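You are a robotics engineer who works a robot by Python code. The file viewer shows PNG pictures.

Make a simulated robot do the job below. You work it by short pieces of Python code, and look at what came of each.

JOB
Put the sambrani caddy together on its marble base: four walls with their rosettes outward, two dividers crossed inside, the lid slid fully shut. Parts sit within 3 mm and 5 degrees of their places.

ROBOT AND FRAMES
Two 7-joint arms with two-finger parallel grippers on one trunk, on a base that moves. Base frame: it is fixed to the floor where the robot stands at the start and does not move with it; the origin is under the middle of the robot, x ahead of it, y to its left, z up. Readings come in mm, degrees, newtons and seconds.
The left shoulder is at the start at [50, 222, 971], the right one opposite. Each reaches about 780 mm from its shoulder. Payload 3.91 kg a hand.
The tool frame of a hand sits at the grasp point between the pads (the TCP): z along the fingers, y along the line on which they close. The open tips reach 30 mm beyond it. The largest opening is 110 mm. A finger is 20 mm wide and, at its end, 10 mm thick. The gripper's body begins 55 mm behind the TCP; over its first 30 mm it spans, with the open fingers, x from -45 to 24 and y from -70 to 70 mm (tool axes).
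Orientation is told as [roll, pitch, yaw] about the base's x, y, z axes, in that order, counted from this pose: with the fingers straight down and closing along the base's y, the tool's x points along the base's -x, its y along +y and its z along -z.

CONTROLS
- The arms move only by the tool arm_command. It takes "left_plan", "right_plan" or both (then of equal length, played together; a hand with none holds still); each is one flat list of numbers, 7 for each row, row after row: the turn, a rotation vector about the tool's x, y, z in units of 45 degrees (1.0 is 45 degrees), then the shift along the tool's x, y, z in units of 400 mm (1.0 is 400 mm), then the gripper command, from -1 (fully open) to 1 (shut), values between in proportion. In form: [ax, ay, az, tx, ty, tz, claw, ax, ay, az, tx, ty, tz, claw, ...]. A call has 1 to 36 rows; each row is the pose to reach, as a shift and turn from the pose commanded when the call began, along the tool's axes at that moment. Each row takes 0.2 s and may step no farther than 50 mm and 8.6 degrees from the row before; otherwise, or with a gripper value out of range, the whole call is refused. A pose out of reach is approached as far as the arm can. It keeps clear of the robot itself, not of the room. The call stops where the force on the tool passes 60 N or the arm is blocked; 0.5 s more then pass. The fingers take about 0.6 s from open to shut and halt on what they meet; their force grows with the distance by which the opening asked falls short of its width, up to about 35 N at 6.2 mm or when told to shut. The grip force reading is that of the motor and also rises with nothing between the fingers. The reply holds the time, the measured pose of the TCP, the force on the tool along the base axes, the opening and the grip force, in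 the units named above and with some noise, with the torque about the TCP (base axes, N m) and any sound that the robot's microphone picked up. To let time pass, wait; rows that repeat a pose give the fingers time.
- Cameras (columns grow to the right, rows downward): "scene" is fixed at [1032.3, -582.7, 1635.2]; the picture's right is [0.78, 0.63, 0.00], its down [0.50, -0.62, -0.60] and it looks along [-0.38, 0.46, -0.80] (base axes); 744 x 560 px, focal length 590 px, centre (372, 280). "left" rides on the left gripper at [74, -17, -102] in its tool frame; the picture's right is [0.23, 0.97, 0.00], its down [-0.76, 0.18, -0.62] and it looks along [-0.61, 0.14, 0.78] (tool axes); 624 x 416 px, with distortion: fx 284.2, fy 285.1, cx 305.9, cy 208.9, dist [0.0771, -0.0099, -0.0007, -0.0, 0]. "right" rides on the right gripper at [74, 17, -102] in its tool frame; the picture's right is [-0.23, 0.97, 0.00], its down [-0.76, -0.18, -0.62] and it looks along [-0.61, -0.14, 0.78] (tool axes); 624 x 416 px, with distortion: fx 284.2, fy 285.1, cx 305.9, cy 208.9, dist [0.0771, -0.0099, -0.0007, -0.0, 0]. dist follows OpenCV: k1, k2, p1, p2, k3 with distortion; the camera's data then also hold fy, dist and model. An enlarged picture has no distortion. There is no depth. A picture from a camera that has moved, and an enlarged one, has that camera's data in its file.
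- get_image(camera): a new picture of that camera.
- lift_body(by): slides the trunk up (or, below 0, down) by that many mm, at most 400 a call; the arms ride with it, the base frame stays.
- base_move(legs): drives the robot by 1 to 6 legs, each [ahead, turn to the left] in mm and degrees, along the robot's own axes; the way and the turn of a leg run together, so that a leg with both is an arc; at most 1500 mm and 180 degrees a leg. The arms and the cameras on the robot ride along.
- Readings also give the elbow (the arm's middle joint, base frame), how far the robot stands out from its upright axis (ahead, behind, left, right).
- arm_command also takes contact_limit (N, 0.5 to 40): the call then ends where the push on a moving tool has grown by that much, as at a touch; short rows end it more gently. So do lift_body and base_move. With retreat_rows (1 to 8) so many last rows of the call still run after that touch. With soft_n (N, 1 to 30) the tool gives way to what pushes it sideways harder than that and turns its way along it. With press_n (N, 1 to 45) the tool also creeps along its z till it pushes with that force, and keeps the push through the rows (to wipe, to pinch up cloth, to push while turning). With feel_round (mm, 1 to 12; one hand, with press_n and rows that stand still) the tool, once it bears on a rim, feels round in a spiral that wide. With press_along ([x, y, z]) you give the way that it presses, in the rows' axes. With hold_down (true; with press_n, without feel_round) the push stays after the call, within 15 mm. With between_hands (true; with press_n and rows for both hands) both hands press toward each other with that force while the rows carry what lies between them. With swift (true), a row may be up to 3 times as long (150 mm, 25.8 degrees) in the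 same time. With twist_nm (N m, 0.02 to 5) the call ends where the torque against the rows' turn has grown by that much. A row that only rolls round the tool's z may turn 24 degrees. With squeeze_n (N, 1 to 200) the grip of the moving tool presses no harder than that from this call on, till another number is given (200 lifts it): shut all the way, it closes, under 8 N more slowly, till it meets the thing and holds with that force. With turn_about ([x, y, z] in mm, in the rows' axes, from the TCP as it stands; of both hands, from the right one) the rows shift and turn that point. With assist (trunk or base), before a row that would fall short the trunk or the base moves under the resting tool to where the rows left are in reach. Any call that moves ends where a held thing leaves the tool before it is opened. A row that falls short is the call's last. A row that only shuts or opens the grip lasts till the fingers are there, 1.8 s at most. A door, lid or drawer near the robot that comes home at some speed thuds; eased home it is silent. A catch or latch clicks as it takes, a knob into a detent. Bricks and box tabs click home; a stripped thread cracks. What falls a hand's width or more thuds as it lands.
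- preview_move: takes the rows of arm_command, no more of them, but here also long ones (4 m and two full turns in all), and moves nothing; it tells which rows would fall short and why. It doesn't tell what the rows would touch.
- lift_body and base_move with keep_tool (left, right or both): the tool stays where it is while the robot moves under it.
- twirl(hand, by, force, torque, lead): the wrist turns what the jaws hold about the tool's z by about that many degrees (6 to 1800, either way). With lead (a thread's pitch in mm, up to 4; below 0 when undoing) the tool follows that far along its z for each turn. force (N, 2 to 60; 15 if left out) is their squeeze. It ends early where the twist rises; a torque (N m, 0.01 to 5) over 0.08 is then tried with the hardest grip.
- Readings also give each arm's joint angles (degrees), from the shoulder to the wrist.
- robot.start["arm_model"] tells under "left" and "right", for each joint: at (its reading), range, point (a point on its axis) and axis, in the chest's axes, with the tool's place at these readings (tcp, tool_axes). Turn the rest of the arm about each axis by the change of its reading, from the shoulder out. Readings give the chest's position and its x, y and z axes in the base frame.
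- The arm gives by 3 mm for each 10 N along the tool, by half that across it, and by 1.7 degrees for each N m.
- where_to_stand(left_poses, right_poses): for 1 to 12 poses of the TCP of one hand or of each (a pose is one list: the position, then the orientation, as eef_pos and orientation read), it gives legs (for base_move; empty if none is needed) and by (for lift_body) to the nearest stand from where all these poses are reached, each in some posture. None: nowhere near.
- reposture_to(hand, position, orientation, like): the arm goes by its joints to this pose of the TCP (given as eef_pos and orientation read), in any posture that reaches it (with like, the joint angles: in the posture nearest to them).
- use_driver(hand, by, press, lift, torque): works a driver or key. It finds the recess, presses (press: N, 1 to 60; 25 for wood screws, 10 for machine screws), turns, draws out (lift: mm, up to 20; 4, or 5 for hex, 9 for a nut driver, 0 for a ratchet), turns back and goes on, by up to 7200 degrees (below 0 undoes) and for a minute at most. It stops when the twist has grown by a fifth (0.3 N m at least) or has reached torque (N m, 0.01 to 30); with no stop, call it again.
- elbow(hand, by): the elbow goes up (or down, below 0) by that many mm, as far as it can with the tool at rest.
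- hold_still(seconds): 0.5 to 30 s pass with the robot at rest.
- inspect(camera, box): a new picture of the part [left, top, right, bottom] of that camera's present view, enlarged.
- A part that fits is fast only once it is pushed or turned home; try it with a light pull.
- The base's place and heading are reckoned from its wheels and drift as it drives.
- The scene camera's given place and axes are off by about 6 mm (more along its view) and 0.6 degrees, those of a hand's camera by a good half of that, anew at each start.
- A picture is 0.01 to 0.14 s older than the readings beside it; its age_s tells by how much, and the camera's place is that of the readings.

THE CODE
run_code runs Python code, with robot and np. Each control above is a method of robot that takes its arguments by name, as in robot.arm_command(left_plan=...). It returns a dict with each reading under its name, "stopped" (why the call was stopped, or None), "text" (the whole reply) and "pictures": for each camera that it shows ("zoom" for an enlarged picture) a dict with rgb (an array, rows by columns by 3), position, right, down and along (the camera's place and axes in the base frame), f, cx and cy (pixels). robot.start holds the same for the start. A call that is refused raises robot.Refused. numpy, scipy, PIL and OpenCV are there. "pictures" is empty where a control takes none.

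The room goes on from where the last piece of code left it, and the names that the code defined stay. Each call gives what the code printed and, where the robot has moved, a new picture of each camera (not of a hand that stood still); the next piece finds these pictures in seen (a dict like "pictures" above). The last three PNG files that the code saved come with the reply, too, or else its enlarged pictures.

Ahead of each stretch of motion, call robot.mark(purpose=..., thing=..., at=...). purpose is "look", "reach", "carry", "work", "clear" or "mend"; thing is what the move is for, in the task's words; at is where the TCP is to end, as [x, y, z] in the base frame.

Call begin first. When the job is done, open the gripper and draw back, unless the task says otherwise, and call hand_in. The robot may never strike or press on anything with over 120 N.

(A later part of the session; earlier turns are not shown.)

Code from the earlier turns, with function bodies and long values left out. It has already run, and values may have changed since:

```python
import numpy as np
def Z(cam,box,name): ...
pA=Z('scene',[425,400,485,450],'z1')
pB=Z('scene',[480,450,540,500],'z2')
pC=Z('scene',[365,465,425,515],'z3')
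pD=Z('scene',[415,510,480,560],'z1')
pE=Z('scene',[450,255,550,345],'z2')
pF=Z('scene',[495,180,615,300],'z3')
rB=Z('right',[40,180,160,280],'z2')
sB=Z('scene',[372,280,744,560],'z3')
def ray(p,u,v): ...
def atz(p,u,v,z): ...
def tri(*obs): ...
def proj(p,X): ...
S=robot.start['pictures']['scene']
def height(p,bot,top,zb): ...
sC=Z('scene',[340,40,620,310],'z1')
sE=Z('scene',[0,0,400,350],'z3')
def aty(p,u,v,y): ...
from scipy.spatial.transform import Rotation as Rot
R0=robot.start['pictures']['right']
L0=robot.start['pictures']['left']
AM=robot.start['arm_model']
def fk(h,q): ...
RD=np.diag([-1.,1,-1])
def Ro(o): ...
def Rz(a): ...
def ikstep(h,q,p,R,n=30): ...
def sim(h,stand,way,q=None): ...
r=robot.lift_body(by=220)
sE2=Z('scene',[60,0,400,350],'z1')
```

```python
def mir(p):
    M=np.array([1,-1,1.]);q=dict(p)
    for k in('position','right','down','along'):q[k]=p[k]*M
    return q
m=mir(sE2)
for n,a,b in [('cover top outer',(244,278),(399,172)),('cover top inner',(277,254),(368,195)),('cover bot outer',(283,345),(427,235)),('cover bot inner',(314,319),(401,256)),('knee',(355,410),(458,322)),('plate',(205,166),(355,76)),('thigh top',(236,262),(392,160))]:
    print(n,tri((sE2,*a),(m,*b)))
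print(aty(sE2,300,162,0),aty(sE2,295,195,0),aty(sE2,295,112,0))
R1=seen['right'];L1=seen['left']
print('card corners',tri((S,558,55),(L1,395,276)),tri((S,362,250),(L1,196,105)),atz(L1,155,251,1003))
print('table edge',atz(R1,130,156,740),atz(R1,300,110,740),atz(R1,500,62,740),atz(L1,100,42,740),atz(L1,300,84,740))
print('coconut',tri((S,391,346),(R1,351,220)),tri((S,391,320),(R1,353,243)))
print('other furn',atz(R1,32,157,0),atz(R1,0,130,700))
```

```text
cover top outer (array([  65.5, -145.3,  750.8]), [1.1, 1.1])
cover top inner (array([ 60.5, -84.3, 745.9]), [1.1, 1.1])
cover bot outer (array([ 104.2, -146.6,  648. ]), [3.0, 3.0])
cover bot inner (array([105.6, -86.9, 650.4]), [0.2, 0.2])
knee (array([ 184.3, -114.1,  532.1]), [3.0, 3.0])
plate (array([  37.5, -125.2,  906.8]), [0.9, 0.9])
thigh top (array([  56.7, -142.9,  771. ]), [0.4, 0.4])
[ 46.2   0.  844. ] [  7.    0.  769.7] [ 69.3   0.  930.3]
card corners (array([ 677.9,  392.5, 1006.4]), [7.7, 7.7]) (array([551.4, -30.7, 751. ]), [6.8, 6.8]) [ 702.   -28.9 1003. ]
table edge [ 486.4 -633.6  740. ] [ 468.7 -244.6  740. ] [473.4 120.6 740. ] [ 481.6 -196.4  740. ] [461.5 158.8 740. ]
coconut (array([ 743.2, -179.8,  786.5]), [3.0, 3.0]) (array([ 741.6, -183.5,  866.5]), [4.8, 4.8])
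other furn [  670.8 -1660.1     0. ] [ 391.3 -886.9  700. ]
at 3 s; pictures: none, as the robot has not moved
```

```python
from scipy.optimize import least_squares
CARD=np.linspace([702,-29,1005],[677,410,1005],45)
def clear(P):
    out=[]
    for a,b in((P[1],P[3]),(P[3],P[5])):
        s=np.linspace(a,b,30);out.append(np.linalg.norm(s[:,None]-CARD[None],axis=2).min())
    return np.array(out)
def sweep(h,stand,p,y,q0):
    c=np.array([stand[0],stand[1],stand[3]]);H=Rz(stand[2]);lo,hi=np.array(AM[h]['range']).T
    pl=H.T@(np.array(p,float)-c);Rl=H.T@Ro([0,0,y]);q=np.clip(q0,lo+.1,hi-.1)
    print(p,y)
    for ez in (1080,1120,1160,1200,1260):
        def f(q):
            t,R,P,A=fk(h,q);return np.r_[t-pl,300*Rot.from_matrix(Rl@R.T).as_rotvec(),0.02*(P[3][2]+c[2]-ez)]
        s=least_squares(f,q,bounds=(lo,hi));q=s.x;P=fk(h,q)[2]@H.T+c
        print('  ',q,P[3],'err',np.linalg.norm(s.fun[:6]).round(1),'clr',clear(P))
P=fk('left',[90,0,0,2,0,0,0])[2];print(np.linalg.norm(P[5]-P[1]))
st=(280,-140,-68,1191)
sweep('left',st,(828,300,818),181,[80,130,-110,40,-60,60,0])
sweep('left',st,(831,110,818),181,[80,130,-110,80,-60,60,0])
sweep('left',st,(835,-15,818),1,[80,120,-110,80,-60,60,-140])
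sweep('left',st,(1001,-306,818),263,[80,60,-110,40,-60,60,120])
sweep('left',st,(942,-366,818),-7,[80,60,-110,40,-60,60,-130])
sweep('left',st,(588,-438,780),5,[80,40,-110,90,-60,60,-70])
sim('left',st,[((831,110,900),181),((831,110,818),181),((958,-234,818),-7),((830,175,818),181),((899,-294,818),83),((828,300,815),181),((1001,-306,818),263),((834,48,815),181),((950,-300,818),263),((588,-438,785),5),((950,-300,845),-7)])
```

```text
586.1628819178361
(828, 300, 818) 181
   [ 111.6  147.  -109.9   49.7  -99.3   72.7  -23.7] [ 587.2  167.5 1096.5] err 0.0 clr [138.1  51.4]
   [ 105.4  144.7 -118.8   49.8  -87.    66.9  -23.4] [ 594.5  172.4 1120. ] err 0.0 clr [149.8  63.9]
   [  94.5  138.2 -135.8   49.8  -61.8   56.3  -26.7] [ 619.5  170.5 1160. ] err 0.0 clr [170.6  85.7]
   [  88.3  132.7 -147.    49.8  -43.    50.5  -32.2] [ 641.8  161.6 1179.9] err 0.0 clr [181.7  98.1]
   [  88.3  132.7 -147.    49.8  -43.    50.5  -32.2] [ 641.8  161.6 1180. ] err 0.1 clr [181.8  98.2]
(831, 110, 818) 181
   [ 101.2  147.  -122.3   93.5 -102.1   65.    20.9] [ 580.6  179.6 1133.7] err 0.0 clr [168.9  64.9]
   [ 101.2  147.  -122.3   93.5 -102.1   64.9   20.9] [ 580.6  179.6 1133.7] err 0.0 clr [168.9  65. ]
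   [  94.9  143.6 -124.7   93.5  -96.8   58.6   22.1] [ 595.6  179.3 1160. ] err 0.0 clr [181.5  77.7]
   [  84.2  137.4 -127.9   93.5  -87.4   48.    22.5] [ 624.   170.2 1200. ] err 0.0 clr [206.1  96.1]
   [  58.6  123.9 -129.3   93.5  -58.5   26.9   12. ] [ 690.5  119.8 1260. ] err 0.0 clr [241.8 121.1]
(835, -15, 818) 1
   [ 116.3  142.3 -127.   105.1 -115.7   77.3 -138.5] [ 611.2  152.5 1080. ] err 0.0 clr [109.9  45.7]
   [ 106.7  136.7 -128.2  105.1 -109.9   68.5 -134.6] [ 632.1  157.1 1120. ] err 0.0 clr [129.3  69.7]
   [  95.9  130.8 -127.9  105.1 -104.1   59.1 -131.5] [ 655.6  152.4 1160. ] err 0.0 clr [159.2  91.4]
   [  82.4  124.6 -125.5  105.1  -97.7   48.7 -129. ] [ 681.9  136.7 1200. ] err 0.0 clr [195.3 108.7]
   [  47.1  115.  -110.4  105.1  -82.7   28.4 -128.9] [ 730.5   79.2 1260. ] err 0.0 clr [235.1 125.5]
(1001, -306, 818) 263
   [  45.2   57.3  -42.9   38.1 -109.6   76.9  124.5] [ 779.8 -135.3 1080. ] err 0.0 clr [141.2 151.5]
   [ 63.5  61.4 -89.   38.1 -79.7  66.4 125.4] [ 791.9 -141.6 1120. ] err 0.0 clr [169.  184.4]
   [  85.4   55.2 -146.9   38.1  -36.7   55.   117.3] [ 791.9 -177.7 1160. ] err 0.0 clr [206.5 232.8]
   [  85.4   55.2 -147.    38.1  -36.6   55.   117.3] [ 791.9 -177.8 1160.1] err 0.0 clr [206.6 233. ]
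   [  85.5   55.2 -147.    38.2  -36.6   55.   117.3] [ 791.9 -177.7 1160.2] err 0.1 clr [206.6 233. ]
(942, -366, 818) -7
   [  46.7   57.1  -52.1   52.9 -107.5   76.7 -128.7] [ 779.3 -138.7 1080. ] err 0.0 clr [143.1 153.7]
   [  63.9   60.5  -86.4   52.9  -88.5   67.  -127.2] [ 791.2 -146.9 1120. ] err 0.0 clr [171.4 187.3]
   [  83.5   57.6 -124.7   52.9  -65.9   56.5 -129.9] [ 793.7 -170.5 1160. ] err 0.0 clr [203.7 229. ]
   [  92.3   52.4 -147.    52.9  -48.    50.2 -135. ] [ 788.7 -194.1 1182. ] err 0.0 clr [223.3 257.1]
   [  92.3   52.4 -147.    52.9  -48.    50.2 -135. ] [ 788.7 -194.1 1182. ] err 0.0 clr [223.3 257.1]
(588, -438, 780) 5
   [  62.5   41.6  -97.2   99.3 -115.8   69.3  -43.2] [ 752.1 -227.5 1080. ] err 0.0 clr [195.6 218. ]
   [  74.9   39.  -113.9   99.3 -109.4   59.9  -38.9] [ 752.2 -253.9 1120. ] err 0.0 clr [223.5 257.5]
   [  85.9   33.4 -129.6   99.3 -102.6   49.6  -35.3] [ 740.6 -283.2 1160. ] err 0.0 clr [248.9 300.2]
   [  95.3   24.6 -144.9   99.3  -94.3   37.3  -32.6] [ 713.1 -316.4 1200. ] err 0.0 clr [269.7 345.3]
   [  96.4   23.  -147.    99.3  -92.9   35.3  -32.4] [ 707.6 -321.4 1205.5] err 0.0 clr [272.  351.3]
[831. 110. 900.] 181 [  79.6  145.8 -111.6  101.2  -86.3   61.5   21.8] elbow [ 586.7  181.5 1226.2] err 0.114
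[831. 110. 818.] 181 [  89.2  140.3 -126.6   93.5  -91.8   52.9   22.6] elbow [ 610.4  175.7 1182.3] err 0.000
[ 958. -234.  818.] -7 [  92.8   78.2 -134.6   68.7  -71.3   51.9 -135.3] elbow [ 800.4  -64.8 1180.7] err 0.000
[830. 175. 818.] 181 [  92.5  144.5 -125.7   82.9  -87.7   55.8    7.4] elbow [ 590.5  181.7 1169. ] err 0.000
[ 899. -294.  818.] 83 [  95.1   73.8 -134.7   79.9  -79.9   51.2  -27.1] elbow [ 802.6  -87.7 1185.5] err 0.000
[828. 300. 815.] 181 [ 102.7  142.9 -124.    49.2  -80.2   63.6  -24. ] elbow [ 601.1  172.5 1130.1] err 0.000
[1001. -306.  818.] 263 [  83.5   56.7 -140.    38.1  -43.    56.2  119.1] elbow [ 793.  -171.4 1156. ] err 0.000
[834.  48. 815.] 181 [  93.3  136.8 -127.   100.   -99.7   56.4   35.9] elbow [ 627.4  167.7 1167.3] err 0.000
[ 950. -300.  818.] 263 [  95.3   65.4 -143.4   63.   -60.5   49.5  136.5] elbow [ 801.9 -129.4 1187.6] err 0.000
[ 588. -438.  785.] 5 [  93.5   27.9 -140.4  100.   -96.7   41.5  -33.3] elbow [ 724.3 -305.1 1192.1] err 0.000
[ 950. -300.  845.] -7 [ 100.3   68.9 -141.4   66.7  -66.6   54.2 -130.6] elbow [ 802.9 -111.7 1196.9] err 0.000
at 3 s; pictures: none, as the robot has not moved
```

```python
st=(284,-125,-65,1191)
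print(Rz(st[2])@[50,222,0]+[st[0],st[1],0])
sweep('left',st,(838,300,818),181,[80,130,-110,40,-60,60,0])
sweep('left',st,(840,175,818),181,[80,130,-110,80,-60,60,0])
sweep('left',st,(831,110,818),1,[80,130,-110,80,-60,60,-150])
sweep('left',st,(844,48,818),181,[80,130,-110,80,-60,60,0])
sweep('left',st,(1002,-296,818),263,[80,60,-110,40,-60,60,120])
st=(284,-110,80,1191)
print(Rz(st[2])@[50,-222,0]+[st[0],st[1],0])
sweep('right',st,(828,300,818),1,[80,30,-110,40,-60,60,-110])
sweep('right',st,(831,110,818),1,[80,80,-110,80,-60,60,-110])
sweep('right',st,(942,-366,818),-187,[80,120,-110,40,-60,60,0])
sweep('right',st,(899,-294,818),-97,[80,120,-110,40,-60,60,-70])
sim('left',(284,-125,-65,1191),[((831,110,900),1),((831,110,818),1),((942,-366,818),-7),((829,238,818),181),((958,-234,818),-7),((838,300,818),181),((899,-294,818),83),((840,175,815),181),((1002,-296,818),263),((844,48,815),181),((950,-300,818),83),((835,-15,815),1),((950,-300,818),-7),((588,-438,785),5),((950,-300,845),-7)])
```

```text
[506.3 -76.5   0. ]
(838, 300, 818) 181
   [ 116.4  146.5 -107.3   57.  -107.5   76.7  -18.2] [ 580.8  190.3 1080. ] err 0.0 clr [132.   43.8]
   [ 105.8  142.8 -119.    57.   -90.4   67.1  -16.6] [ 591.1  200.7 1120. ] err 0.0 clr [150.9  65.6]
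   [  95.   137.  -131.2   56.9  -70.4   56.8  -18.6] [ 613.7  200.2 1160. ] err 0.0 clr [172.3  87.9]
   [  81.7  126.7 -147.    56.9  -38.4   45.5  -29. ] [ 656.8  181.2 1198.8] err 0.0 clr [196.6 112.3]
   [  81.7  126.7 -147.    57.   -38.3   45.4  -29. ] [ 656.8  181.1 1198.8] err 0.0 clr [196.7 112.3]
(840, 175, 818) 181
   [ 107.5  147.  -119.    85.9 -104.1   70.3   11.1] [ 571.2  203.1 1109.4] err 0.0 clr [157.1  56. ]
   [ 105.   145.8 -120.3   85.9 -101.7   67.9   11.7] [ 575.6  205.  1120. ] err 0.0 clr [161.2  61.5]
   [  95.1  140.7 -124.8   85.9  -92.1   58.3   13. ] [ 596.6  206.3 1160. ] err 0.0 clr [180.2  82.3]
   [  83.8  134.4 -128.7   85.9  -80.3   47.5   12.1] [ 625.5  197.  1200. ] err 0.0 clr [205.1 102.2]
   [  51.7  118.3 -130.2   85.9  -34.5   25.8  -10.7] [ 704.9  135.4 1260. ] err 0.0 clr [238.5 132.6]
(831, 110, 818) 1
   [ 109.9  147.  -121.6   97.4 -109.9   72.9 -155.9] [ 572.4  199.7 1099.4] err 0.0 clr [149.9  49.3]
   [ 105.1  144.5 -123.1   97.4 -106.3   68.2 -154.3] [ 581.9  203.3 1120. ] err 0.0 clr [156.9  59.9]
   [  95.2  139.1 -125.6   97.4  -99.2   58.8 -151.9] [ 604.3  203.7 1160. ] err 0.0 clr [176.5  80. ]
   [  83.7  133.1 -127.    97.4  -90.8   48.2 -150.8] [ 632.5  193.8 1200. ] err 0.0 clr [203.1  98.5]
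   [  55.7  120.9 -123.3   97.4  -67.4   27.4 -157.3] [ 694.6  144.6 1260. ] err 0.0 clr [240.3 122.1]
(844, 48, 818) 181
   [ 116.5  142.3 -125.3  101.  -114.4   77.2   33.9] [ 599.9  184.3 1080. ] err 0.0 clr [117.   45.6]
   [ 106.8  136.9 -126.9  101.  -107.9   68.3   37.5] [ 619.3  190.5 1120. ] err 0.0 clr [134.7  69.9]
   [  95.9  131.2 -127.2  101.  -101.4   58.9   40.2] [ 642.1  187.5 1160. ] err 0.0 clr [162.1  92.7]
   [  82.6  125.1 -125.4  101.   -94.    48.5   42. ] [ 668.9  173.7 1200. ] err 0.0 clr [196.2 112. ]
   [  47.1  115.1 -111.8  101.   -74.8   27.9   38.8] [ 721.9  118.1 1260. ] err 0.0 clr [235.7 133.6]
(1002, -296, 818) 263
   [  51.6   51.8  -47.4   33.7 -111.4   77.   123.7] [ 778.5 -128.2 1080. ] err 0.0 clr [133.6 146. ]
   [ 68.4  55.  -97.1  33.7 -75.6  66.1 124.4] [ 790.2 -135.1 1120. ] err 0.0 clr [162.2 179.6]
   [  83.6   49.1 -147.    33.7  -34.3   56.8  117. ] [ 788.4 -165.7 1151.9] err 0.0 clr [192.5 218.5]
   [  83.7   49.1 -147.    33.7  -34.3   56.8  117. ] [ 788.5 -165.6 1151.9] err 0.0 clr [192.5 218.5]
   [  83.7   49.1 -147.    33.8  -34.3   56.8  117. ] [ 788.5 -165.6 1152. ] err 0.1 clr [192.5 218.5]
[511.3 -99.3   0. ]
(828, 300, 818) 1
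   [  54.1   50.6  -61.3   53.3 -107.5   76.7 -101.9] [ 756.5   29.7 1080. ] err 0.0 clr [92.  94.7]
   [  69.    52.8  -92.5   53.3  -88.7   67.  -100.4] [ 764.7   41.5 1120. ] err 0.0 clr [128.5 120.4]
   [  84.6   49.3 -125.9   53.3  -66.4   56.6 -103.1] [ 758.9   64.4 1160. ] err 0.0 clr [161.4 128.5]
   [  92.2   43.8 -147.    53.3  -47.8   50.  -108.4] [ 745.4   85.7 1183. ] err 0.0 clr [179.6 128.5]
   [  92.2   43.8 -147.    53.3  -47.8   50.  -108.4] [ 745.4   85.7 1183. ] err 0.0 clr [179.6 128.5]
(831, 110, 818) 1
   [ -19.4   67.9    4.7   95.5 -112.9   77.1  -97.6] [ 780.5 -165.  1080. ] err 0.0 clr [158.1 110.5]
   [ -19.7   77.    -3.6   95.5 -105.5   68.2  -94.4] [ 796.1 -153.8 1120. ] err 0.0 clr [174.4 126.1]
   [ -0.3  86.1 -31.7  95.5 -98.   58.7 -92.2] [ 806.1 -134.2 1160. ] err 0.0 clr [190.1 133.2]
   [ 109.2   86.2 -147.    95.5  -92.7   52.2  -91.4] [ 809.2 -116.9 1185.3] err 0.0 clr [199.8 134.7]
   [ 109.2   86.2 -147.    95.5  -92.7   52.2  -91.4] [ 809.2 -116.9 1185.3] err 0.0 clr [199.8 134.7]
(942, -366, 818) -187
   [ 117.4  143.8 -108.2   54.8 -107.5   76.7    3.5] [ 664.7 -330.  1080. ] err 0.0 clr [251.3 312. ]
   [ 106.5  140.  -120.1   54.8  -89.4   67.1    5. ] [ 677.5 -336.8 1120. ] err 0.0 clr [258.8 327.6]
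   [  95.1  133.8 -132.8   54.8  -68.1   56.7    2.7] [ 699.3 -329.  1160. ] err 0.0 clr [261.9 334.7]
   [  83.   124.7 -147.    54.8  -38.9   46.8   -6.6] [ 730.5 -301.9 1193.8] err 0.0 clr [260.2 330.6]
   [  83.   124.7 -147.    54.8  -38.8   46.8   -6.6] [ 730.5 -301.8 1193.9] err 0.1 clr [260.2 330.7]
(899, -294, 818) -97
   [ 102.5  147.  -120.2   81.2  -97.6   65.7  -64.3] [ 645.  -358.8 1129. ] err 0.0 clr [268.1 310.4]
   [ 102.5  147.  -120.2   81.2  -97.6   65.7  -64.3] [ 645.  -358.8 1129.1] err 0.0 clr [268.2 310.5]
   [  95.   143.1 -124.7   81.2  -89.2   58.1  -63.8] [ 661.3 -355.4 1160. ] err 0.0 clr [269.9 313.4]
   [  83.9  136.6 -130.3   81.2  -75.6   47.2  -65.6] [ 688.2 -339.5 1200. ] err 0.0 clr [270.7 314.7]
   [  43.2  113.6 -135.7   81.2   -0.    25.7 -109.7] [ 771.1 -229.7 1258.8] err 0.0 clr [259.3 297.4]
[831. 110. 900.] 1 [  97.7  146.9 -108.4  105.2 -100.1   78.1 -153.6] elbow [ 568.7  212.8 1152.7] err 0.017
[831. 110. 818.] 1 [ 105.6  144.8 -123.    97.4 -106.7   68.8 -154.5] elbow [ 580.8  203.  1117.7] err 0.000
[ 942. -366.  818.] -7 [  85.7   47.5 -134.    46.3  -55.4   55.6 -133. ] elbow [ 785.3 -178.2 1161.3] err 0.022
[829. 238. 818.] 181 [ 102.9  147.  -119.5   76.   -95.7   65.8   -1.1] elbow [ 568.6  208.4 1127.8] err 0.005
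[ 958. -234.  818.] -7 [  96.6   68.9 -142.9   66.3  -64.2   49.4 -135.4] elbow [ 804.7  -69.2 1188.7] err 0.001
[838. 300. 818.] 181 [ 105.8  142.8 -119.    57.   -90.4   67.1  -16.6] elbow [ 591.1  200.7 1120. ] err 0.000
[ 899. -294.  818.] 83 [  98.4   63.6 -142.4   76.5  -72.2   48.   -27.7] elbow [ 804.1  -96.7 1196.2] err 0.000
[840. 175. 815.] 181 [ 101.5  143.7 -122.7   85.5  -98.1   63.8   12.3] elbow [ 583.9  206.1 1134.7] err 0.000
[1002. -296.  818.] 263 [  81.4   50.9 -137.4   33.7  -43.3   58.3  119.2] elbow [ 790.1 -157.9 1146.9] err 0.003
[844.  48. 815.] 181 [  96.4  131.1 -127.8  100.6 -101.6   58.6   40.2] elbow [ 642.7  187.  1158.4] err 0.000
[ 950. -300.  818.] 83 [  89.4   59.8 -134.2   59.1  -63.3   52.7  -41.8] elbow [ 801.6 -117.5 1175.4] err 0.000
[835. -15. 815.] 1 [  94.2  122.7 -129.4  106.5 -104.2   56.6 -125.1] elbow [ 679.2  165.7 1167.4] err 0.000
[ 950. -300.  818.] -7 [  89.    60.  -133.4   59.   -63.8   52.9 -131.7] elbow [ 801.6 -116.8 1174.5] err 0.000
[ 588. -438.  785.] 5 [  91.9   22.4 -137.6   93.9  -91.6   43.1  -38.6] elbow [ 716.5 -288.2 1185.6] err 0.000
[ 950. -300.  845.] -7 [  95.6   61.9 -136.5   62.8  -65.3   55.4 -130. ] elbow [ 803.2 -107.  1191.6] err 0.000
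at 3 s; pictures: none, as the robot has not moved
```

```python
robot.mark(purpose='reach',thing='first short wall',at=[831,110,820])
r=robot.base_move(legs=[[128,0],[206,-70]])
print(r['text'])
```

```text
t: 11.0
left_eef_pos: [619.9, -164.7, 1232.1]
left_orientation: [0.0, 0.0, -40.1]
left_ft_force: [0.0, 0.5, -0.4]
left_moment: [0.02, 0.0, 0.0]
left_gripper_width: 109.9
left_grip_force: 0.1
left_joint angles: [112.8, 37.5, -73.3, 100.4, -64.4, 115.3, -108.4]
left_elbow: [696.6, 80.5, 1290.9]
right_eef_pos: [373.6, -419.6, 1212.5]
right_orientation: [0.0, 0.1, -40.1]
right_ft_force: [-0.7, -0.1, 0.1]
right_moment: [-0.02, 0.01, 0.03]
right_gripper_width: 110.2
right_grip_force: 0.1
right_joint angles: [111.9, 49.9, -73.0, 110.5, -62.7, 115.2, -111.0]
right_elbow: [142.2, -529.7, 1272.2]
trunk travel left (down, up): [-433.0, 49.0]
robot x, y, heading: [239.3, -39.4, -40.1]
stands out: [420.0, 293.0, 456.0, 505.0]
chest position: [237.1, -39.6, 1191.1]
chest axes: [[0.7648, -0.6443, 0.0], [0.6443, 0.7648, 0.0], [0.0, 0.0, 1.0]]
stops so far: 1
stopped in leg 2: the robot was blocked (the scanner: something stands in the base's way); the commanded pose is now the measured one
at 11 s; pictures: scene, right, left
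```

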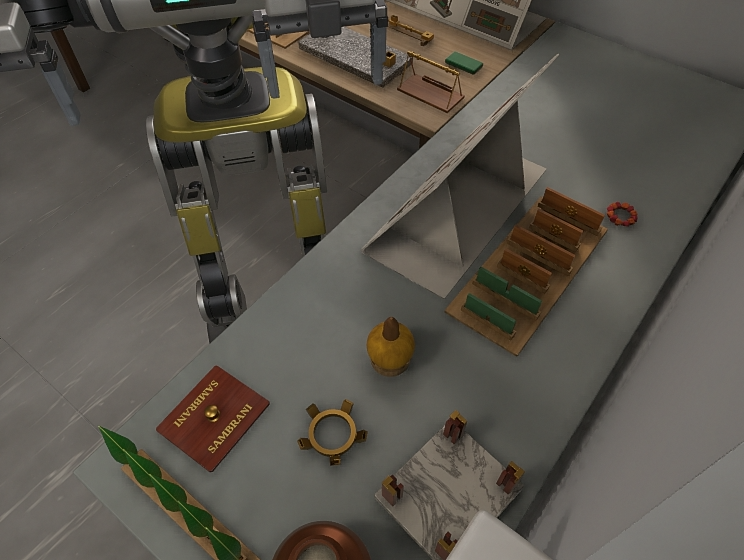

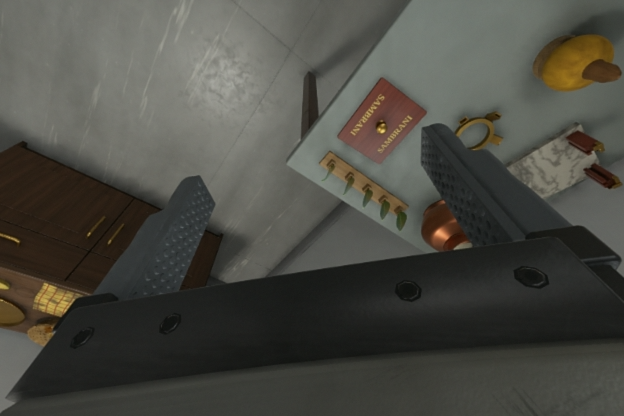

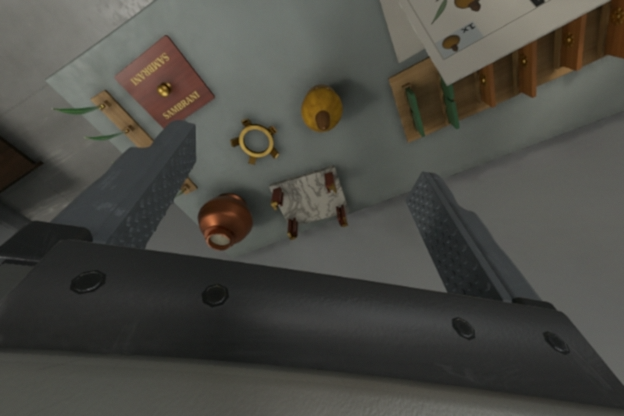

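```python
L2=seen['left'];R2=seen['right']
for z in (900,1000,1100,1200): 
    X=atz(S,500,535,z);print(X,proj(L2,X),proj(R2,X))
print('edge',atz(L2,47,79,740),atz(L2,155,0,740),atz(R2,287,159,740),atz(R2,409,0,740))
for ps in ([[838,300,815,0,0,180],[835,-15,815,0,0,0],[1002,-296,818,0,0,-97],[942,-366,818,0,0,-7]],
           [[1002,-296,818,0,0,-97]],[[942,-366,818,0,0,-7]],[[1040,-100,818,0,0,-97]],[[1070,-100,818,0,0,-97]],[[1100,-100,818,0,0,-97]]):
    print(robot.where_to_stand(left_poses=ps)['text'])
for ps in ([[800,-300,818,0,0,-97]],[[880,-300,818,0,0,-97]],[[950,-300,818,0,0,-97]]):
    print(robot.where_to_stand(right_poses=ps)['text'])
a=Z('left',[255,160,375,245],'z1');lM=a
lR=Z('left',[385,0,624,150],'z2')
rM=Z('right',[500,110,624,210],'z3')
```

```text
[1039.4 -352.3  900. ] [[316.  271.4]] [[602.2 245.7]]
[1038.5 -383.7 1000. ] [[303.7 313.8]] [[630.3 298.3]]
[1037.5 -415.  1100. ] [[287.9 368.9]] [[667.9 367.4]]
[1036.5 -446.3 1200. ] [[266.5 443.9]] [[719.5 462.3]]
edge [ 478.5 -638.3  740. ] [ 475.6 -368.9  740. ] [ 479.7 -635.7  740. ] [ 478.4 -288.4  740. ]
legs: [[0.0, -90.0], [-75.0, 0.0], [0.0, 30.0]]
by: -200.0
legs: [[0.0, -45.0], [318.2, 0.0], [0.0, 15.0]]
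by: -200.0
legs: [[0.0, -45.0], [318.2, 0.0], [0.0, 15.0]]
by: -100.0
legs: [[0.0, -90.0], [-75.0, 0.0], [0.0, 30.0]]
by: -200.0
legs: None
by: None
legs: None
by: None
legs: [[0.0, 60.0]]
by: -100.0
legs: [[75.0, 0.0], [0.0, 60.0]]
by: -200.0
legs: [[0.0, -45.0], [106.1, 0.0], [0.0, 135.0]]
by: -200.0
at 11 s; pictures: scene, z1.png, z2.png, z3.png
```

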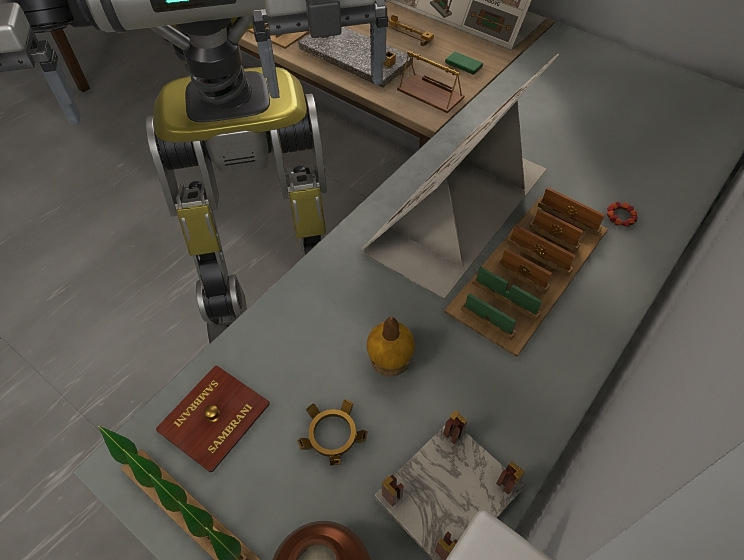

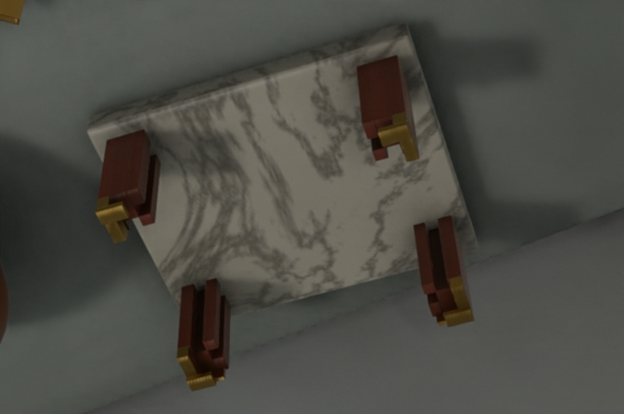

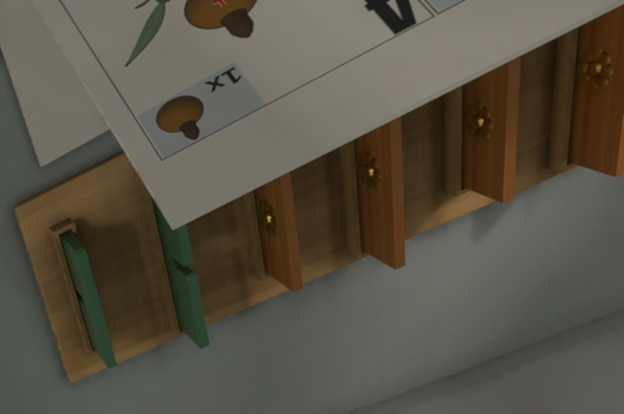

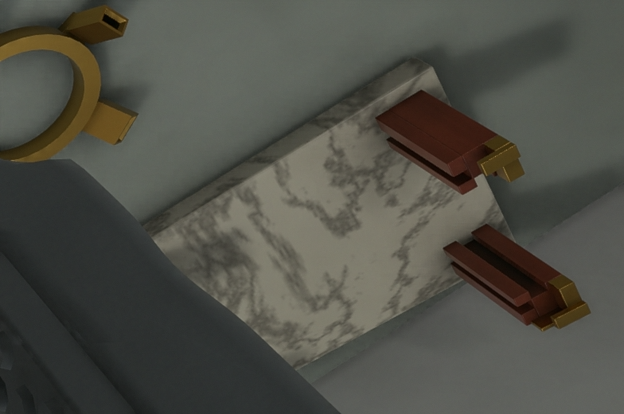

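```python
print('card near top',tri((L1,155,251),(lR,174,229)))
robot.mark(purpose='reach',thing='first short wall',at=[829,238,820])
r=robot.base_move(legs=[[0,-40]])
print(r['text'])
```

```text
card near top (array([711.1, -33.7, 994.2]), [1.3, 1.3])
t: 14.2
left_eef_pos: [603.2, -209.7, 1233.2]
left_orientation: [0.1, -0.1, -46.9]
left_ft_force: [0.0, 0.0, -0.2]
left_moment: [0.02, -0.02, 0.0]
left_gripper_width: 109.9
left_grip_force: 0.1
left_joint angles: [112.8, 37.5, -73.3, 100.4, -64.4, 115.3, -108.4]
left_elbow: [709.8, 25.1, 1293.9]
right_eef_pos: [326.4, -433.2, 1213.8]
right_orientation: [0.0, 0.0, -46.9]
right_ft_force: [-1.0, 0.9, -0.1]
right_moment: [-0.02, 0.01, 0.02]
right_gripper_width: 110.2
right_grip_force: 0.1
right_joint angles: [111.9, 49.9, -73.0, 110.5, -62.7, 115.2, -111.0]
right_elbow: [80.6, -510.3, 1272.7]
trunk travel left (down, up): [-433.0, 49.0]
robot x, y, heading: [239.3, -43.0, -47.0]
stands out: [420.0, 293.0, 456.0, 505.0]
chest position: [237.1, -39.6, 1191.1]
chest axes: [[0.6831, -0.7303, 0.0], [0.7303, 0.6831, 0.0], [0.0, 0.0, 1.0]]
stops so far: 2
stopped in leg 1: the robot was blocked (the scanner: something stands in the base's way); the commanded pose is now the measured one
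at 14 s; pictures: scene, right, left
```

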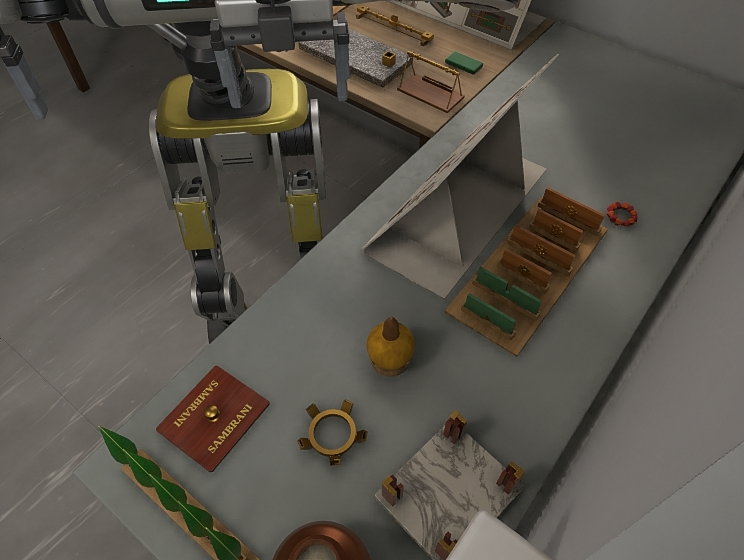

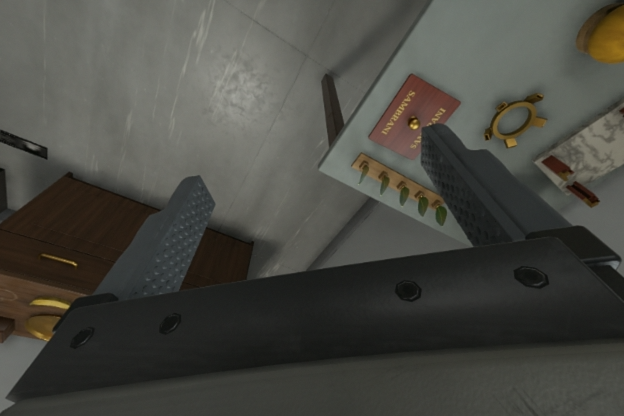

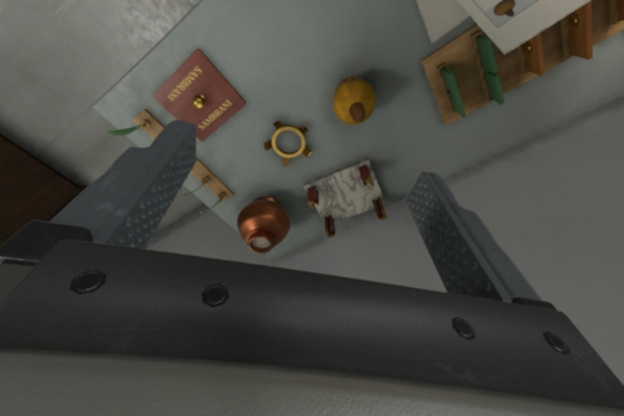

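```python
L3=seen['left'];R3=seen['right']
def endpose(legs,p=(239.3,-43,-47)):
    x,y,h=p
    for d,t in legs:
        n=50
        for i in range(n):
            h+=t/n/2;x+=d/n*np.cos(np.radians(h));y+=d/n*np.sin(np.radians(h));h+=t/n/2
    return np.array([x,y,h])
import time
t0=time.time()
for z in (1150,818):
  for x,y in ((980,-200),(1010,-200),(1040,-200),(1070,-200),(1040,-50),(1070,-50),(1040,-330)):
    r=robot.where_to_stand(left_poses=[[x,y,z,0,0,-97]])
    if r['legs'] is not None:
        e=endpose(r['legs']);print(x,y,z,e,r['by'],'shoulder',(Rz(e[2])@[50,222,0])[:2]+e[:2])
    else: print(x,y,z,None)
    if time.time()-t0>40:break
sE3=Z('scene',[130,60,400,350],'z1')
```

```text
980 -200 1150 [ 235.6 -149.   -77. ] 0.0 shoulder [ 463.2 -147.8]
1010 -200 1150 [ 739.6 -909.5  -17. ] 0.0 shoulder [ 852.3 -711.9]
1040 -200 1150 None
1070 -200 1150 None
1040 -50 1150 None
1070 -50 1150 None
1040 -330 1150 [ 739.6 -909.5  -32. ] 0.0 shoulder [ 899.6 -747.8]
980 -200 818 [ 286.6 -203.9  -77. ] -200.0 shoulder [ 514.2 -202.7]
1010 -200 818 [ 286.6 -203.9  -77. ] -200.0 shoulder [ 514.2 -202.7]
1040 -200 818 [ 286.6 -203.9  -77. ] -200.0 shoulder [ 514.2 -202.7]
1070 -200 818 [ 286.6 -203.9  -77. ] -200.0 shoulder [ 514.2 -202.7]
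1040 -50 818 [ 286.6 -203.9  -77. ] -200.0 shoulder [ 514.2 -202.7]
1070 -50 818 None
1040 -330 818 [ 739.6 -909.5  -47. ] -200.0 shoulder [ 936.1 -794.7]
at 14 s; pictures: scene, z1.png
```

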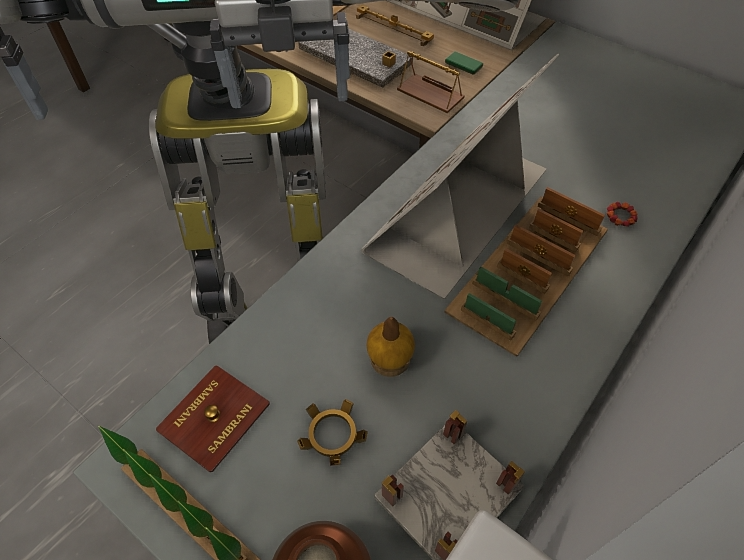

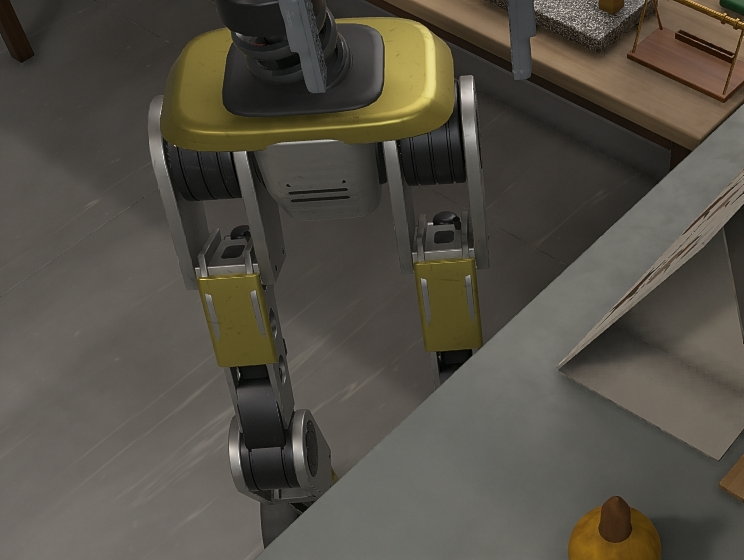

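```python
a=atz(sE3,150,120,850);b=atz(sE3,479,90,850);print(a,b,np.linalg.norm(a-b),atz(sE3,488,262,730),atz(sE3,482,345,650),atz(sE3,482,347,740))
legs=[[-42,-14],[0,-20],[42,0]]
e=endpose(legs);print(e,(Rz(e[2])@[50,222,0])[:2]+e[:2])
robot.mark(purpose='mend',thing='stand beside the table for the walls',at=[828,300,820])
r=robot.base_move(legs=legs)
print(r['text'])
```

```text
[ 47.4 -99.5 850. ] [287.8 161.7 850. ] 355.0255342330781 [386.6  54.4 730. ] [412.3   7.7 650. ] [470.7 -48.3 740. ]
[221.2 -50.6 -81. ] [448.3 -65.2]
t: 17.5
left_eef_pos: [423.5, -393.2, 1232.6]
left_orientation: [0.0, -0.1, -81.3]
left_ft_force: [-0.3, 0.2, -0.2]
left_moment: [-0.03, -0.02, -0.01]
left_gripper_width: 109.9
left_grip_force: 0.1
left_joint angles: [112.8, 37.5, -73.3, 100.5, -64.4, 115.3, -108.3]
left_elbow: [645.2, -264.2, 1291.3]
right_eef_pos: [69.7, -420.1, 1214.1]
right_orientation: [0.0, -0.2, -81.4]
right_ft_force: [-0.2, -0.1, 0.3]
right_moment: [0.01, 0.02, 0.01]
right_gripper_width: 110.2
right_grip_force: 0.1
right_joint angles: [111.9, 50.0, -72.9, 110.5, -62.7, 115.2, -111.0]
right_elbow: [-176.8, -347.6, 1273.4]
trunk travel left (down, up): [-433.0, 49.0]
robot x, y, heading: [218.8, -44.6, -81.9]
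stands out: [419.0, 293.0, 456.0, 505.0]
chest position: [219.6, -45.2, 1191.5]
chest axes: [[0.1496, -0.9888, 0.0004], [0.9888, 0.1496, 0.0], [0.0, 0.0004, 1.0]]
stops so far: 2
at 17 s; pictures: scene, right, left
```

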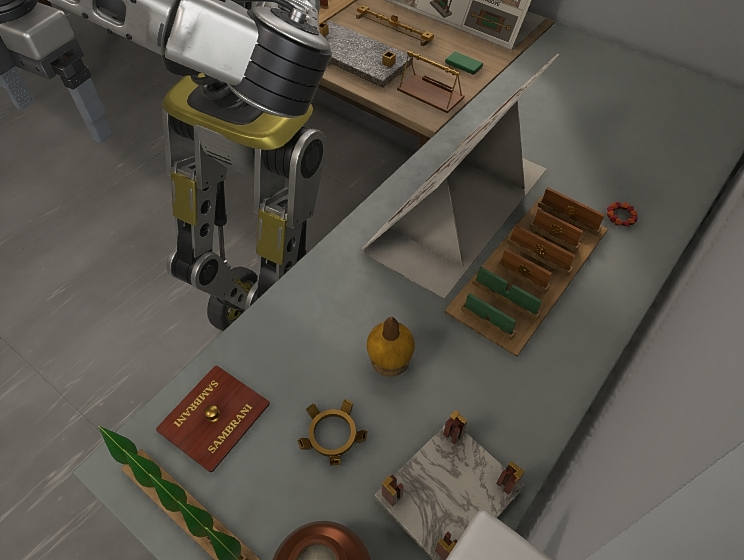

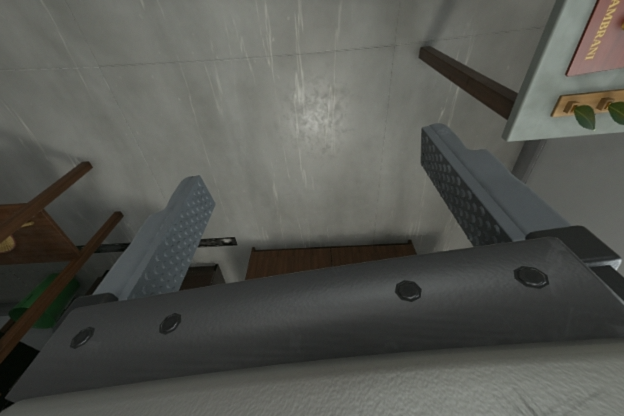

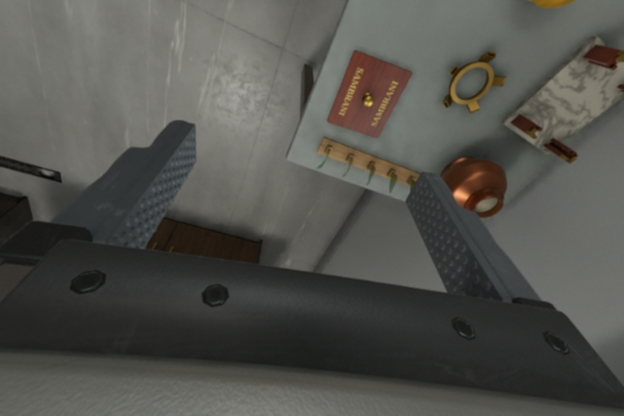

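```python
from scipy.interpolate import PchipInterpolator
CMD={'p':np.array(r['left_eef_pos'],float),'o':np.array(r['left_orientation'],float),'w':110.}
def claw(w): return float(np.clip(1-2*w/110,-1,1))
def path(way,step=42,astep=8.0,ease=True):
    # way: list of (p,o,w); smooth curve from the commanded pose
    K=[np.r_[CMD['p'],CMD['o'],CMD['w']]]
    for p,o,w in way:
        o=[0,0,o] if np.isscalar(o) else o
        K.append(np.r_[p,o,K[-1][6] if w is None else w])
    K=np.array(K,float)
    def seg(K): 
        d=np.diff(K,axis=0);return np.maximum(np.maximum(np.linalg.norm(d[:,:3],axis=1)/step,np.linalg.norm(d[:,3:6],axis=1)/astep),1e-6)
    s=np.r_[0,np.cumsum(seg(K))]
    D=PchipInterpolator(s,K)(np.linspace(0,s[-1],600))
    s=np.r_[0,np.cumsum(seg(D))];L=s[-1]
    if ease and L>1.5:
        n=int(np.ceil(L+1));wts=np.ones(n);wts[0]=wts[-1]=.5
    else:
        n=max(1,int(np.ceil(L)));wts=np.ones(n)
    t=np.cumsum(wts)/wts.sum()*L
    return np.stack([np.interp(t,s,D[:,i]) for i in range(7)],1)
def rows(P):
    Rc=Ro(CMD['o']);out=[];prev=np.zeros(3)
    for k in P:
        rv=Rot.from_matrix(Rc.T@Ro(k[3:6])).as_rotvec();n=np.linalg.norm(rv)
        if n>1e-6:
            alt=rv*(n-2*np.pi)/n
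            if np.linalg.norm(alt-prev)<np.linalg.norm(rv-prev):rv=alt
        prev=rv
        out+=list(np.degrees(rv)/45)+list(Rc.T@(k[:3]-CMD['p'])/400)+[claw(k[6])]
    return [float(x) for x in out]
def show(r):
    print({k:r.get(k) for k in('t','left_eef_pos','left_orientation','left_ft_force','left_moment','left_gripper_width','left_grip_force','left_joint angles','left_elbow','chest position','stopped')})
    known=set(robot.start.keys())
    for l in r['text'].split('\n'):
        if l.split(':')[0] not in known: print('  >',l)
def run(P,**kw):
    global last
    assert len(P)<=36,len(P)
    r=robot.arm_command(left_plan=rows(P),**kw);last=r
    CMD['p']=P[-1][:3].copy();CMD['o']=P[-1][3:6].copy();CMD['w']=float(P[-1][6])
    if r['stopped']:
        CMD['p']=np.array(r['left_eef_pos'],float);o=np.array(r['left_orientation'],float)
        o[2]+=360*round((CMD['o'][2]-o[2])/360);CMD['o']=o
    show(r);return r
def simrows(P,r):
    c=np.array(r['chest position']);H=np.array(r['chest axes']).T;q=r['left_joint angles']
    for i,k in enumerate(P):
        q,e=ikstep('left',q,H.T@(k[:3]-c),H.T@Ro(k[3:6]));J=fk('left',q)[2]@H.T+c
        if i%4==0 or i==len(P)-1:print(k[[0,1,2,5]],q,J[3],round(e,3),clear(J))
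last=r
P=path([([720,-300,1130],10,80),([860,-20,1000],105,45),([835,270,915],175,32),([828,300,885],181,32)],step=46,astep=8.4)
print(len(P));simrows(P,r)
print(robot.preview_move(left_plan=rows(P))['text'])
sweep('left',(219.6,-45.2,-81.4,1191.5),(828,300,818),181,[80,130,-110,40,-60,60,0])
```

```text
33
[ 440.4 -392.6 1228.4  -77.2] [ 112.7   40.4  -74.2  101.5  -64.8  115.  -106.5] [ 655.9 -250.6 1288.9] 0.0 [302.5 363.1]
[ 566.4 -372.  1193.4  -44.1] [113.   62.4 -80.6 106.1 -70.  115.  -93.7] [ 719.7 -163.6 1255.4] 0.001 [260.2 284.8]
[ 669.8 -331.2 1155.6  -11.1] [112.7  80.2 -85.  106.5 -77.7 114.9 -80.5] [ 743.   -81.6 1220.4] 0.0 [215.9 225.5]
[ 744.5 -278.7 1114.8   21.9] [110.7  94.5 -87.3 105.7 -85.  112.9 -64.5] [ 741.2  -13.3 1191.2] 0.0 [186.3 190.5]
[ 809.7 -191.4 1069.3   54.9] [109.  111.1 -89.1 104.2 -92.2 109.7 -51. ] [ 715.9   64.1 1163. ] 0.0 [159.2 159.2]
[ 853.2  -79.9 1022.7   87.9] [108.2 127.4 -90.9  99.9 -98.7 105.3 -39.2] [ 669.4  130.3 1139.7] 0.0 [136.7 136.7]
[858.4  38.6 983.  121. ] [ 108.8  142.3  -91.    95.3 -104.   101.8  -25.9] [ 610.8  177.  1119.1] 0.0 [138.9 128.7]
[847.1 174.8 951.8 154. ] [ 113.2  147.   -85.7   83.2 -112.8  101.7  -17.8] [ 590.7  182.9 1098.7] 0.212 [136.4 113.4]
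[828. 300. 885. 181.] [ 134.9  147.   -57.9   55.  -155.8  103.1  -31.1] [ 594.6  140.6 1029.2] 0.03 [100.7  43.3]
every row is in reach
(828, 300, 818) 181
   [ 103.5  147.  -121.2   44.9  -81.1   65.3  -18.5] [ 586.7  193.6 1125.3] err 0.1 clr [158.1  64.8]
   [ 103.5  147.  -121.2   45.   -81.    65.3  -18.5] [ 586.6  193.7 1125.5] err 0.0 clr [158.2  64.9]
   [  94.2  140.5 -140.3   45.   -54.4   55.8  -22.9] [ 610.7  185.8 1160. ] err 0.0 clr [173.9  83.9]
   [  91.5  137.8 -147.    45.   -44.3   53.2  -25.7] [ 620.8  179.9 1169.2] err 0.0 clr [178.2  89.5]
   [  91.5  137.8 -147.    45.   -44.3   53.1  -25.7] [ 620.7  179.9 1169.3] err 0.1 clr [178.3  89.5]
at 17 s; pictures: scene
```

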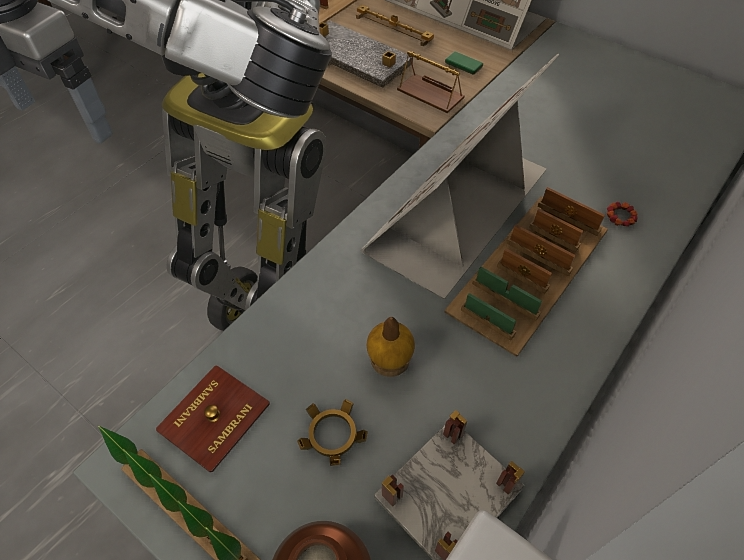

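```python
robot.mark(purpose='reach',thing='first long wall',at=[828,300,818])
P=path([([720,-300,1110],10,80),([860,-20,940],110,40)],step=46,astep=8.4)
simrows(P,r)
r=run(P)
```

```text
[ 440.6 -392.3 1227.7  -77.1] [ 112.5   40.5  -74.1  101.7  -64.9  115.  -106.4] [ 656.3 -250.5 1288.2] 0.0 [302.2 362.4]
[ 568.1 -370.3 1186.   -43.9] [110.6  63.2 -78.7 107.2 -70.9 115.  -93.3] [ 721.9 -161.8 1248.5] 0.0 [255.6 278.1]
[ 672.1 -329.8 1140.2  -10.6] [107.7  81.7 -82.2 107.9 -79.1 113.2 -80.5] [ 744.   -75.9 1213.2] 0.0 [209.3 217.5]
[ 744.6 -278.5 1090.7   22.7] [104.3  96.2 -85.7 107.3 -85.8 108.1 -64.2] [ 739.6   -4.5 1189.9] 0.0 [185.2 189. ]
[ 803.  -199.6 1036.8   55.9] [101.3 111.7 -90.5 106.2 -91.2 100.8 -48.3] [ 714.1   69.8 1173.5] 0.0 [169.3 169.4]
[845.4 -94.9 978.5  89.2] [100.3 127.  -97.4 101.7 -95.9  92.1 -34.3] [ 669.8  134.1 1159.8] 0.0 [156.6 155.8]
[860. -20. 940. 110.] [ 101.2  135.5 -102.    96.5  -98.4   86.9  -26.5] [ 638.   163.6 1148.8] 0.0 [153.3 138.6]
{'t': 22.8, 'left_eef_pos': [860.9, -19.4, 940.0], 'left_orientation': [-0.2, -0.1, 110.0], 'left_ft_force': [0.0, -0.2, -0.1], 'left_moment': [-0.01, 0.03, 0.02], 'left_gripper_width': 38.9, 'left_grip_force': 0.0, 'left_joint angles': [102.9, 135.8, -101.8, 96.3, -99.7, 88.3, -27.1], 'left_elbow': [636.4, 162.8, 1139.9], 'chest position': [219.3, -46.7, 1190.7], 'stopped': None}
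  > left joints allow a turn about the tool's z of: [140.0, -210.0]
  > stops so far: 2
at 23 s; pictures: scene, left
```

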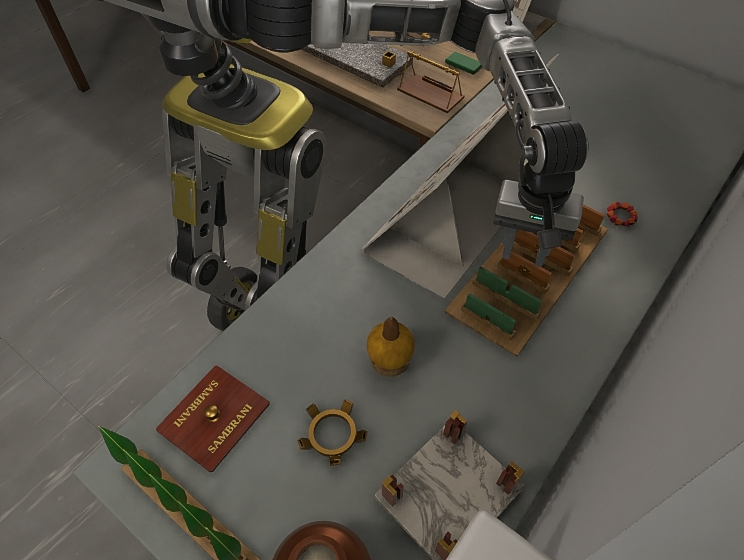

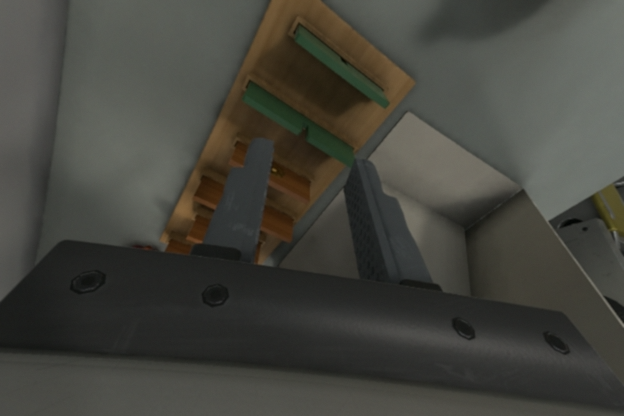

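```python
L4=seen['left'];r4=r
l4=Z('left',[225,0,435,175],'z1')
s4=Z('scene',[480,100,620,290],'z2')
def ikstep(h,q,p,R,n=30):
    q=np.array(q,float);lo,hi=np.array(AM[h]['range']).T
    for _ in range(n):
        t,Rc,P,A=fk(h,q)
        e=np.r_[(p-t)/300,Rot.from_matrix(R@Rc.T).as_rotvec()]
        if np.linalg.norm(e)<1e-4:break
        J=np.vstack([np.cross(A,t-P).T/300,A.T])
        d=np.degrees(J.T@np.linalg.solve(J@J.T+1e-4*np.eye(6),e))
        bad=((q>=hi-1e-6)&(d>0))|((q<=lo+1e-6)&(d<0))
        if bad.any():
            J[:,bad]=0;d=np.degrees(J.T@np.linalg.solve(J@J.T+1e-4*np.eye(6),e))
        q=np.clip(q+d,lo,hi)
    return q,np.linalg.norm(e)
def raised(r,by):
    q=np.array(r['left_joint angles']);t0,R0_,P0,_=fk('left',q);lo,hi=np.array(AM['left']['range']).T
    def f(q):
        t,R,P,A=fk('left',q);return np.r_[t-t0,300*Rot.from_matrix(R0_@R.T).as_rotvec(),0.05*(P[3][2]-P0[3][2]-by)]
    r2=dict(r);r2['left_joint angles']=least_squares(f,q,bounds=(lo,hi)).x;return r2
P=path([([840,220,900],170,32),([828,300,870],181,32),([828,300,818],181,32)],step=46,astep=8.4)
for by in (60,90,120):
    print(by);simrows(P,raised(r,by))
```

```text
60
[859.9  -9.8 939.8 113.9] [  85.5  134.6 -101.2   96.1  -88.3   75.3  -23.7] [ 640.5  163.4 1202.3] 0.0 [203.6 169.9]
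[853.   97.  926.8 145.2] [  86.5  145.3 -105.    89.8  -86.9   73.    -9.7] [ 594.8  195.8 1199.8] 0.0 [216.4 155.6]
[835.5 252.9 892.8 174.9] [  81.4  147.  -121.7   66.2  -66.1   60.7  -12.9] [ 585.2  200.  1216.4] 0.0 [235.5 138.5]
[828. 300. 818. 181.] [  98.3  143.7 -131.4   44.4  -67.    60.2  -20.6] [ 598.7  189.4 1144.1] 0.0 [166.1  75. ]
90
[859.9  -9.8 939.8 113.9] [  76.1  133.3 -100.6   96.1  -82.2   68.5  -24.3] [ 646.2  154.7 1232.9] 0.0 [232.4 183. ]
[853.   97.  926.8 145.2] [  77.7  143.2 -107.6   89.8  -79.1   65.4  -10.7] [ 604.5  186.6 1233.1] 0.0 [243.4 169. ]
[835.5 252.9 892.8 174.9] [  81.4  147.  -121.7   66.2  -66.1   60.7  -12.9] [ 585.2  200.  1216.4] 0.0 [235.5 138.5]
[828. 300. 818. 181.] [  98.3  143.7 -131.4   44.4  -67.    60.2  -20.6] [ 598.7  189.4 1144.1] 0.0 [166.1  75. ]
120
[859.9  -9.8 939.8 113.9] [ 65.8 132.1 -99.7  96.1 -75.1  61.3 -25.9] [ 652.5  140.2 1263.4] 0.0 [257.7 192.2]
[853.   97.  926.8 145.2] [  68.3  140.7 -109.9   89.8  -70.    57.6  -13.2] [ 616.6  170.5 1265.2] 0.0 [268.9 179.3]
[835.5 252.9 892.8 174.9] [  79.8  146.1 -123.3   66.2  -63.3   59.3  -13.7] [ 588.9  197.4 1222.1] 0.0 [239.1 140.8]
[828. 300. 818. 181.] [  97.4  143.  -133.4   44.4  -64.1   59.3  -21.1] [ 601.3  188.4 1147.6] 0.0 [167.7  77. ]
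at 23 s; pictures: z1.png, z2.png
```

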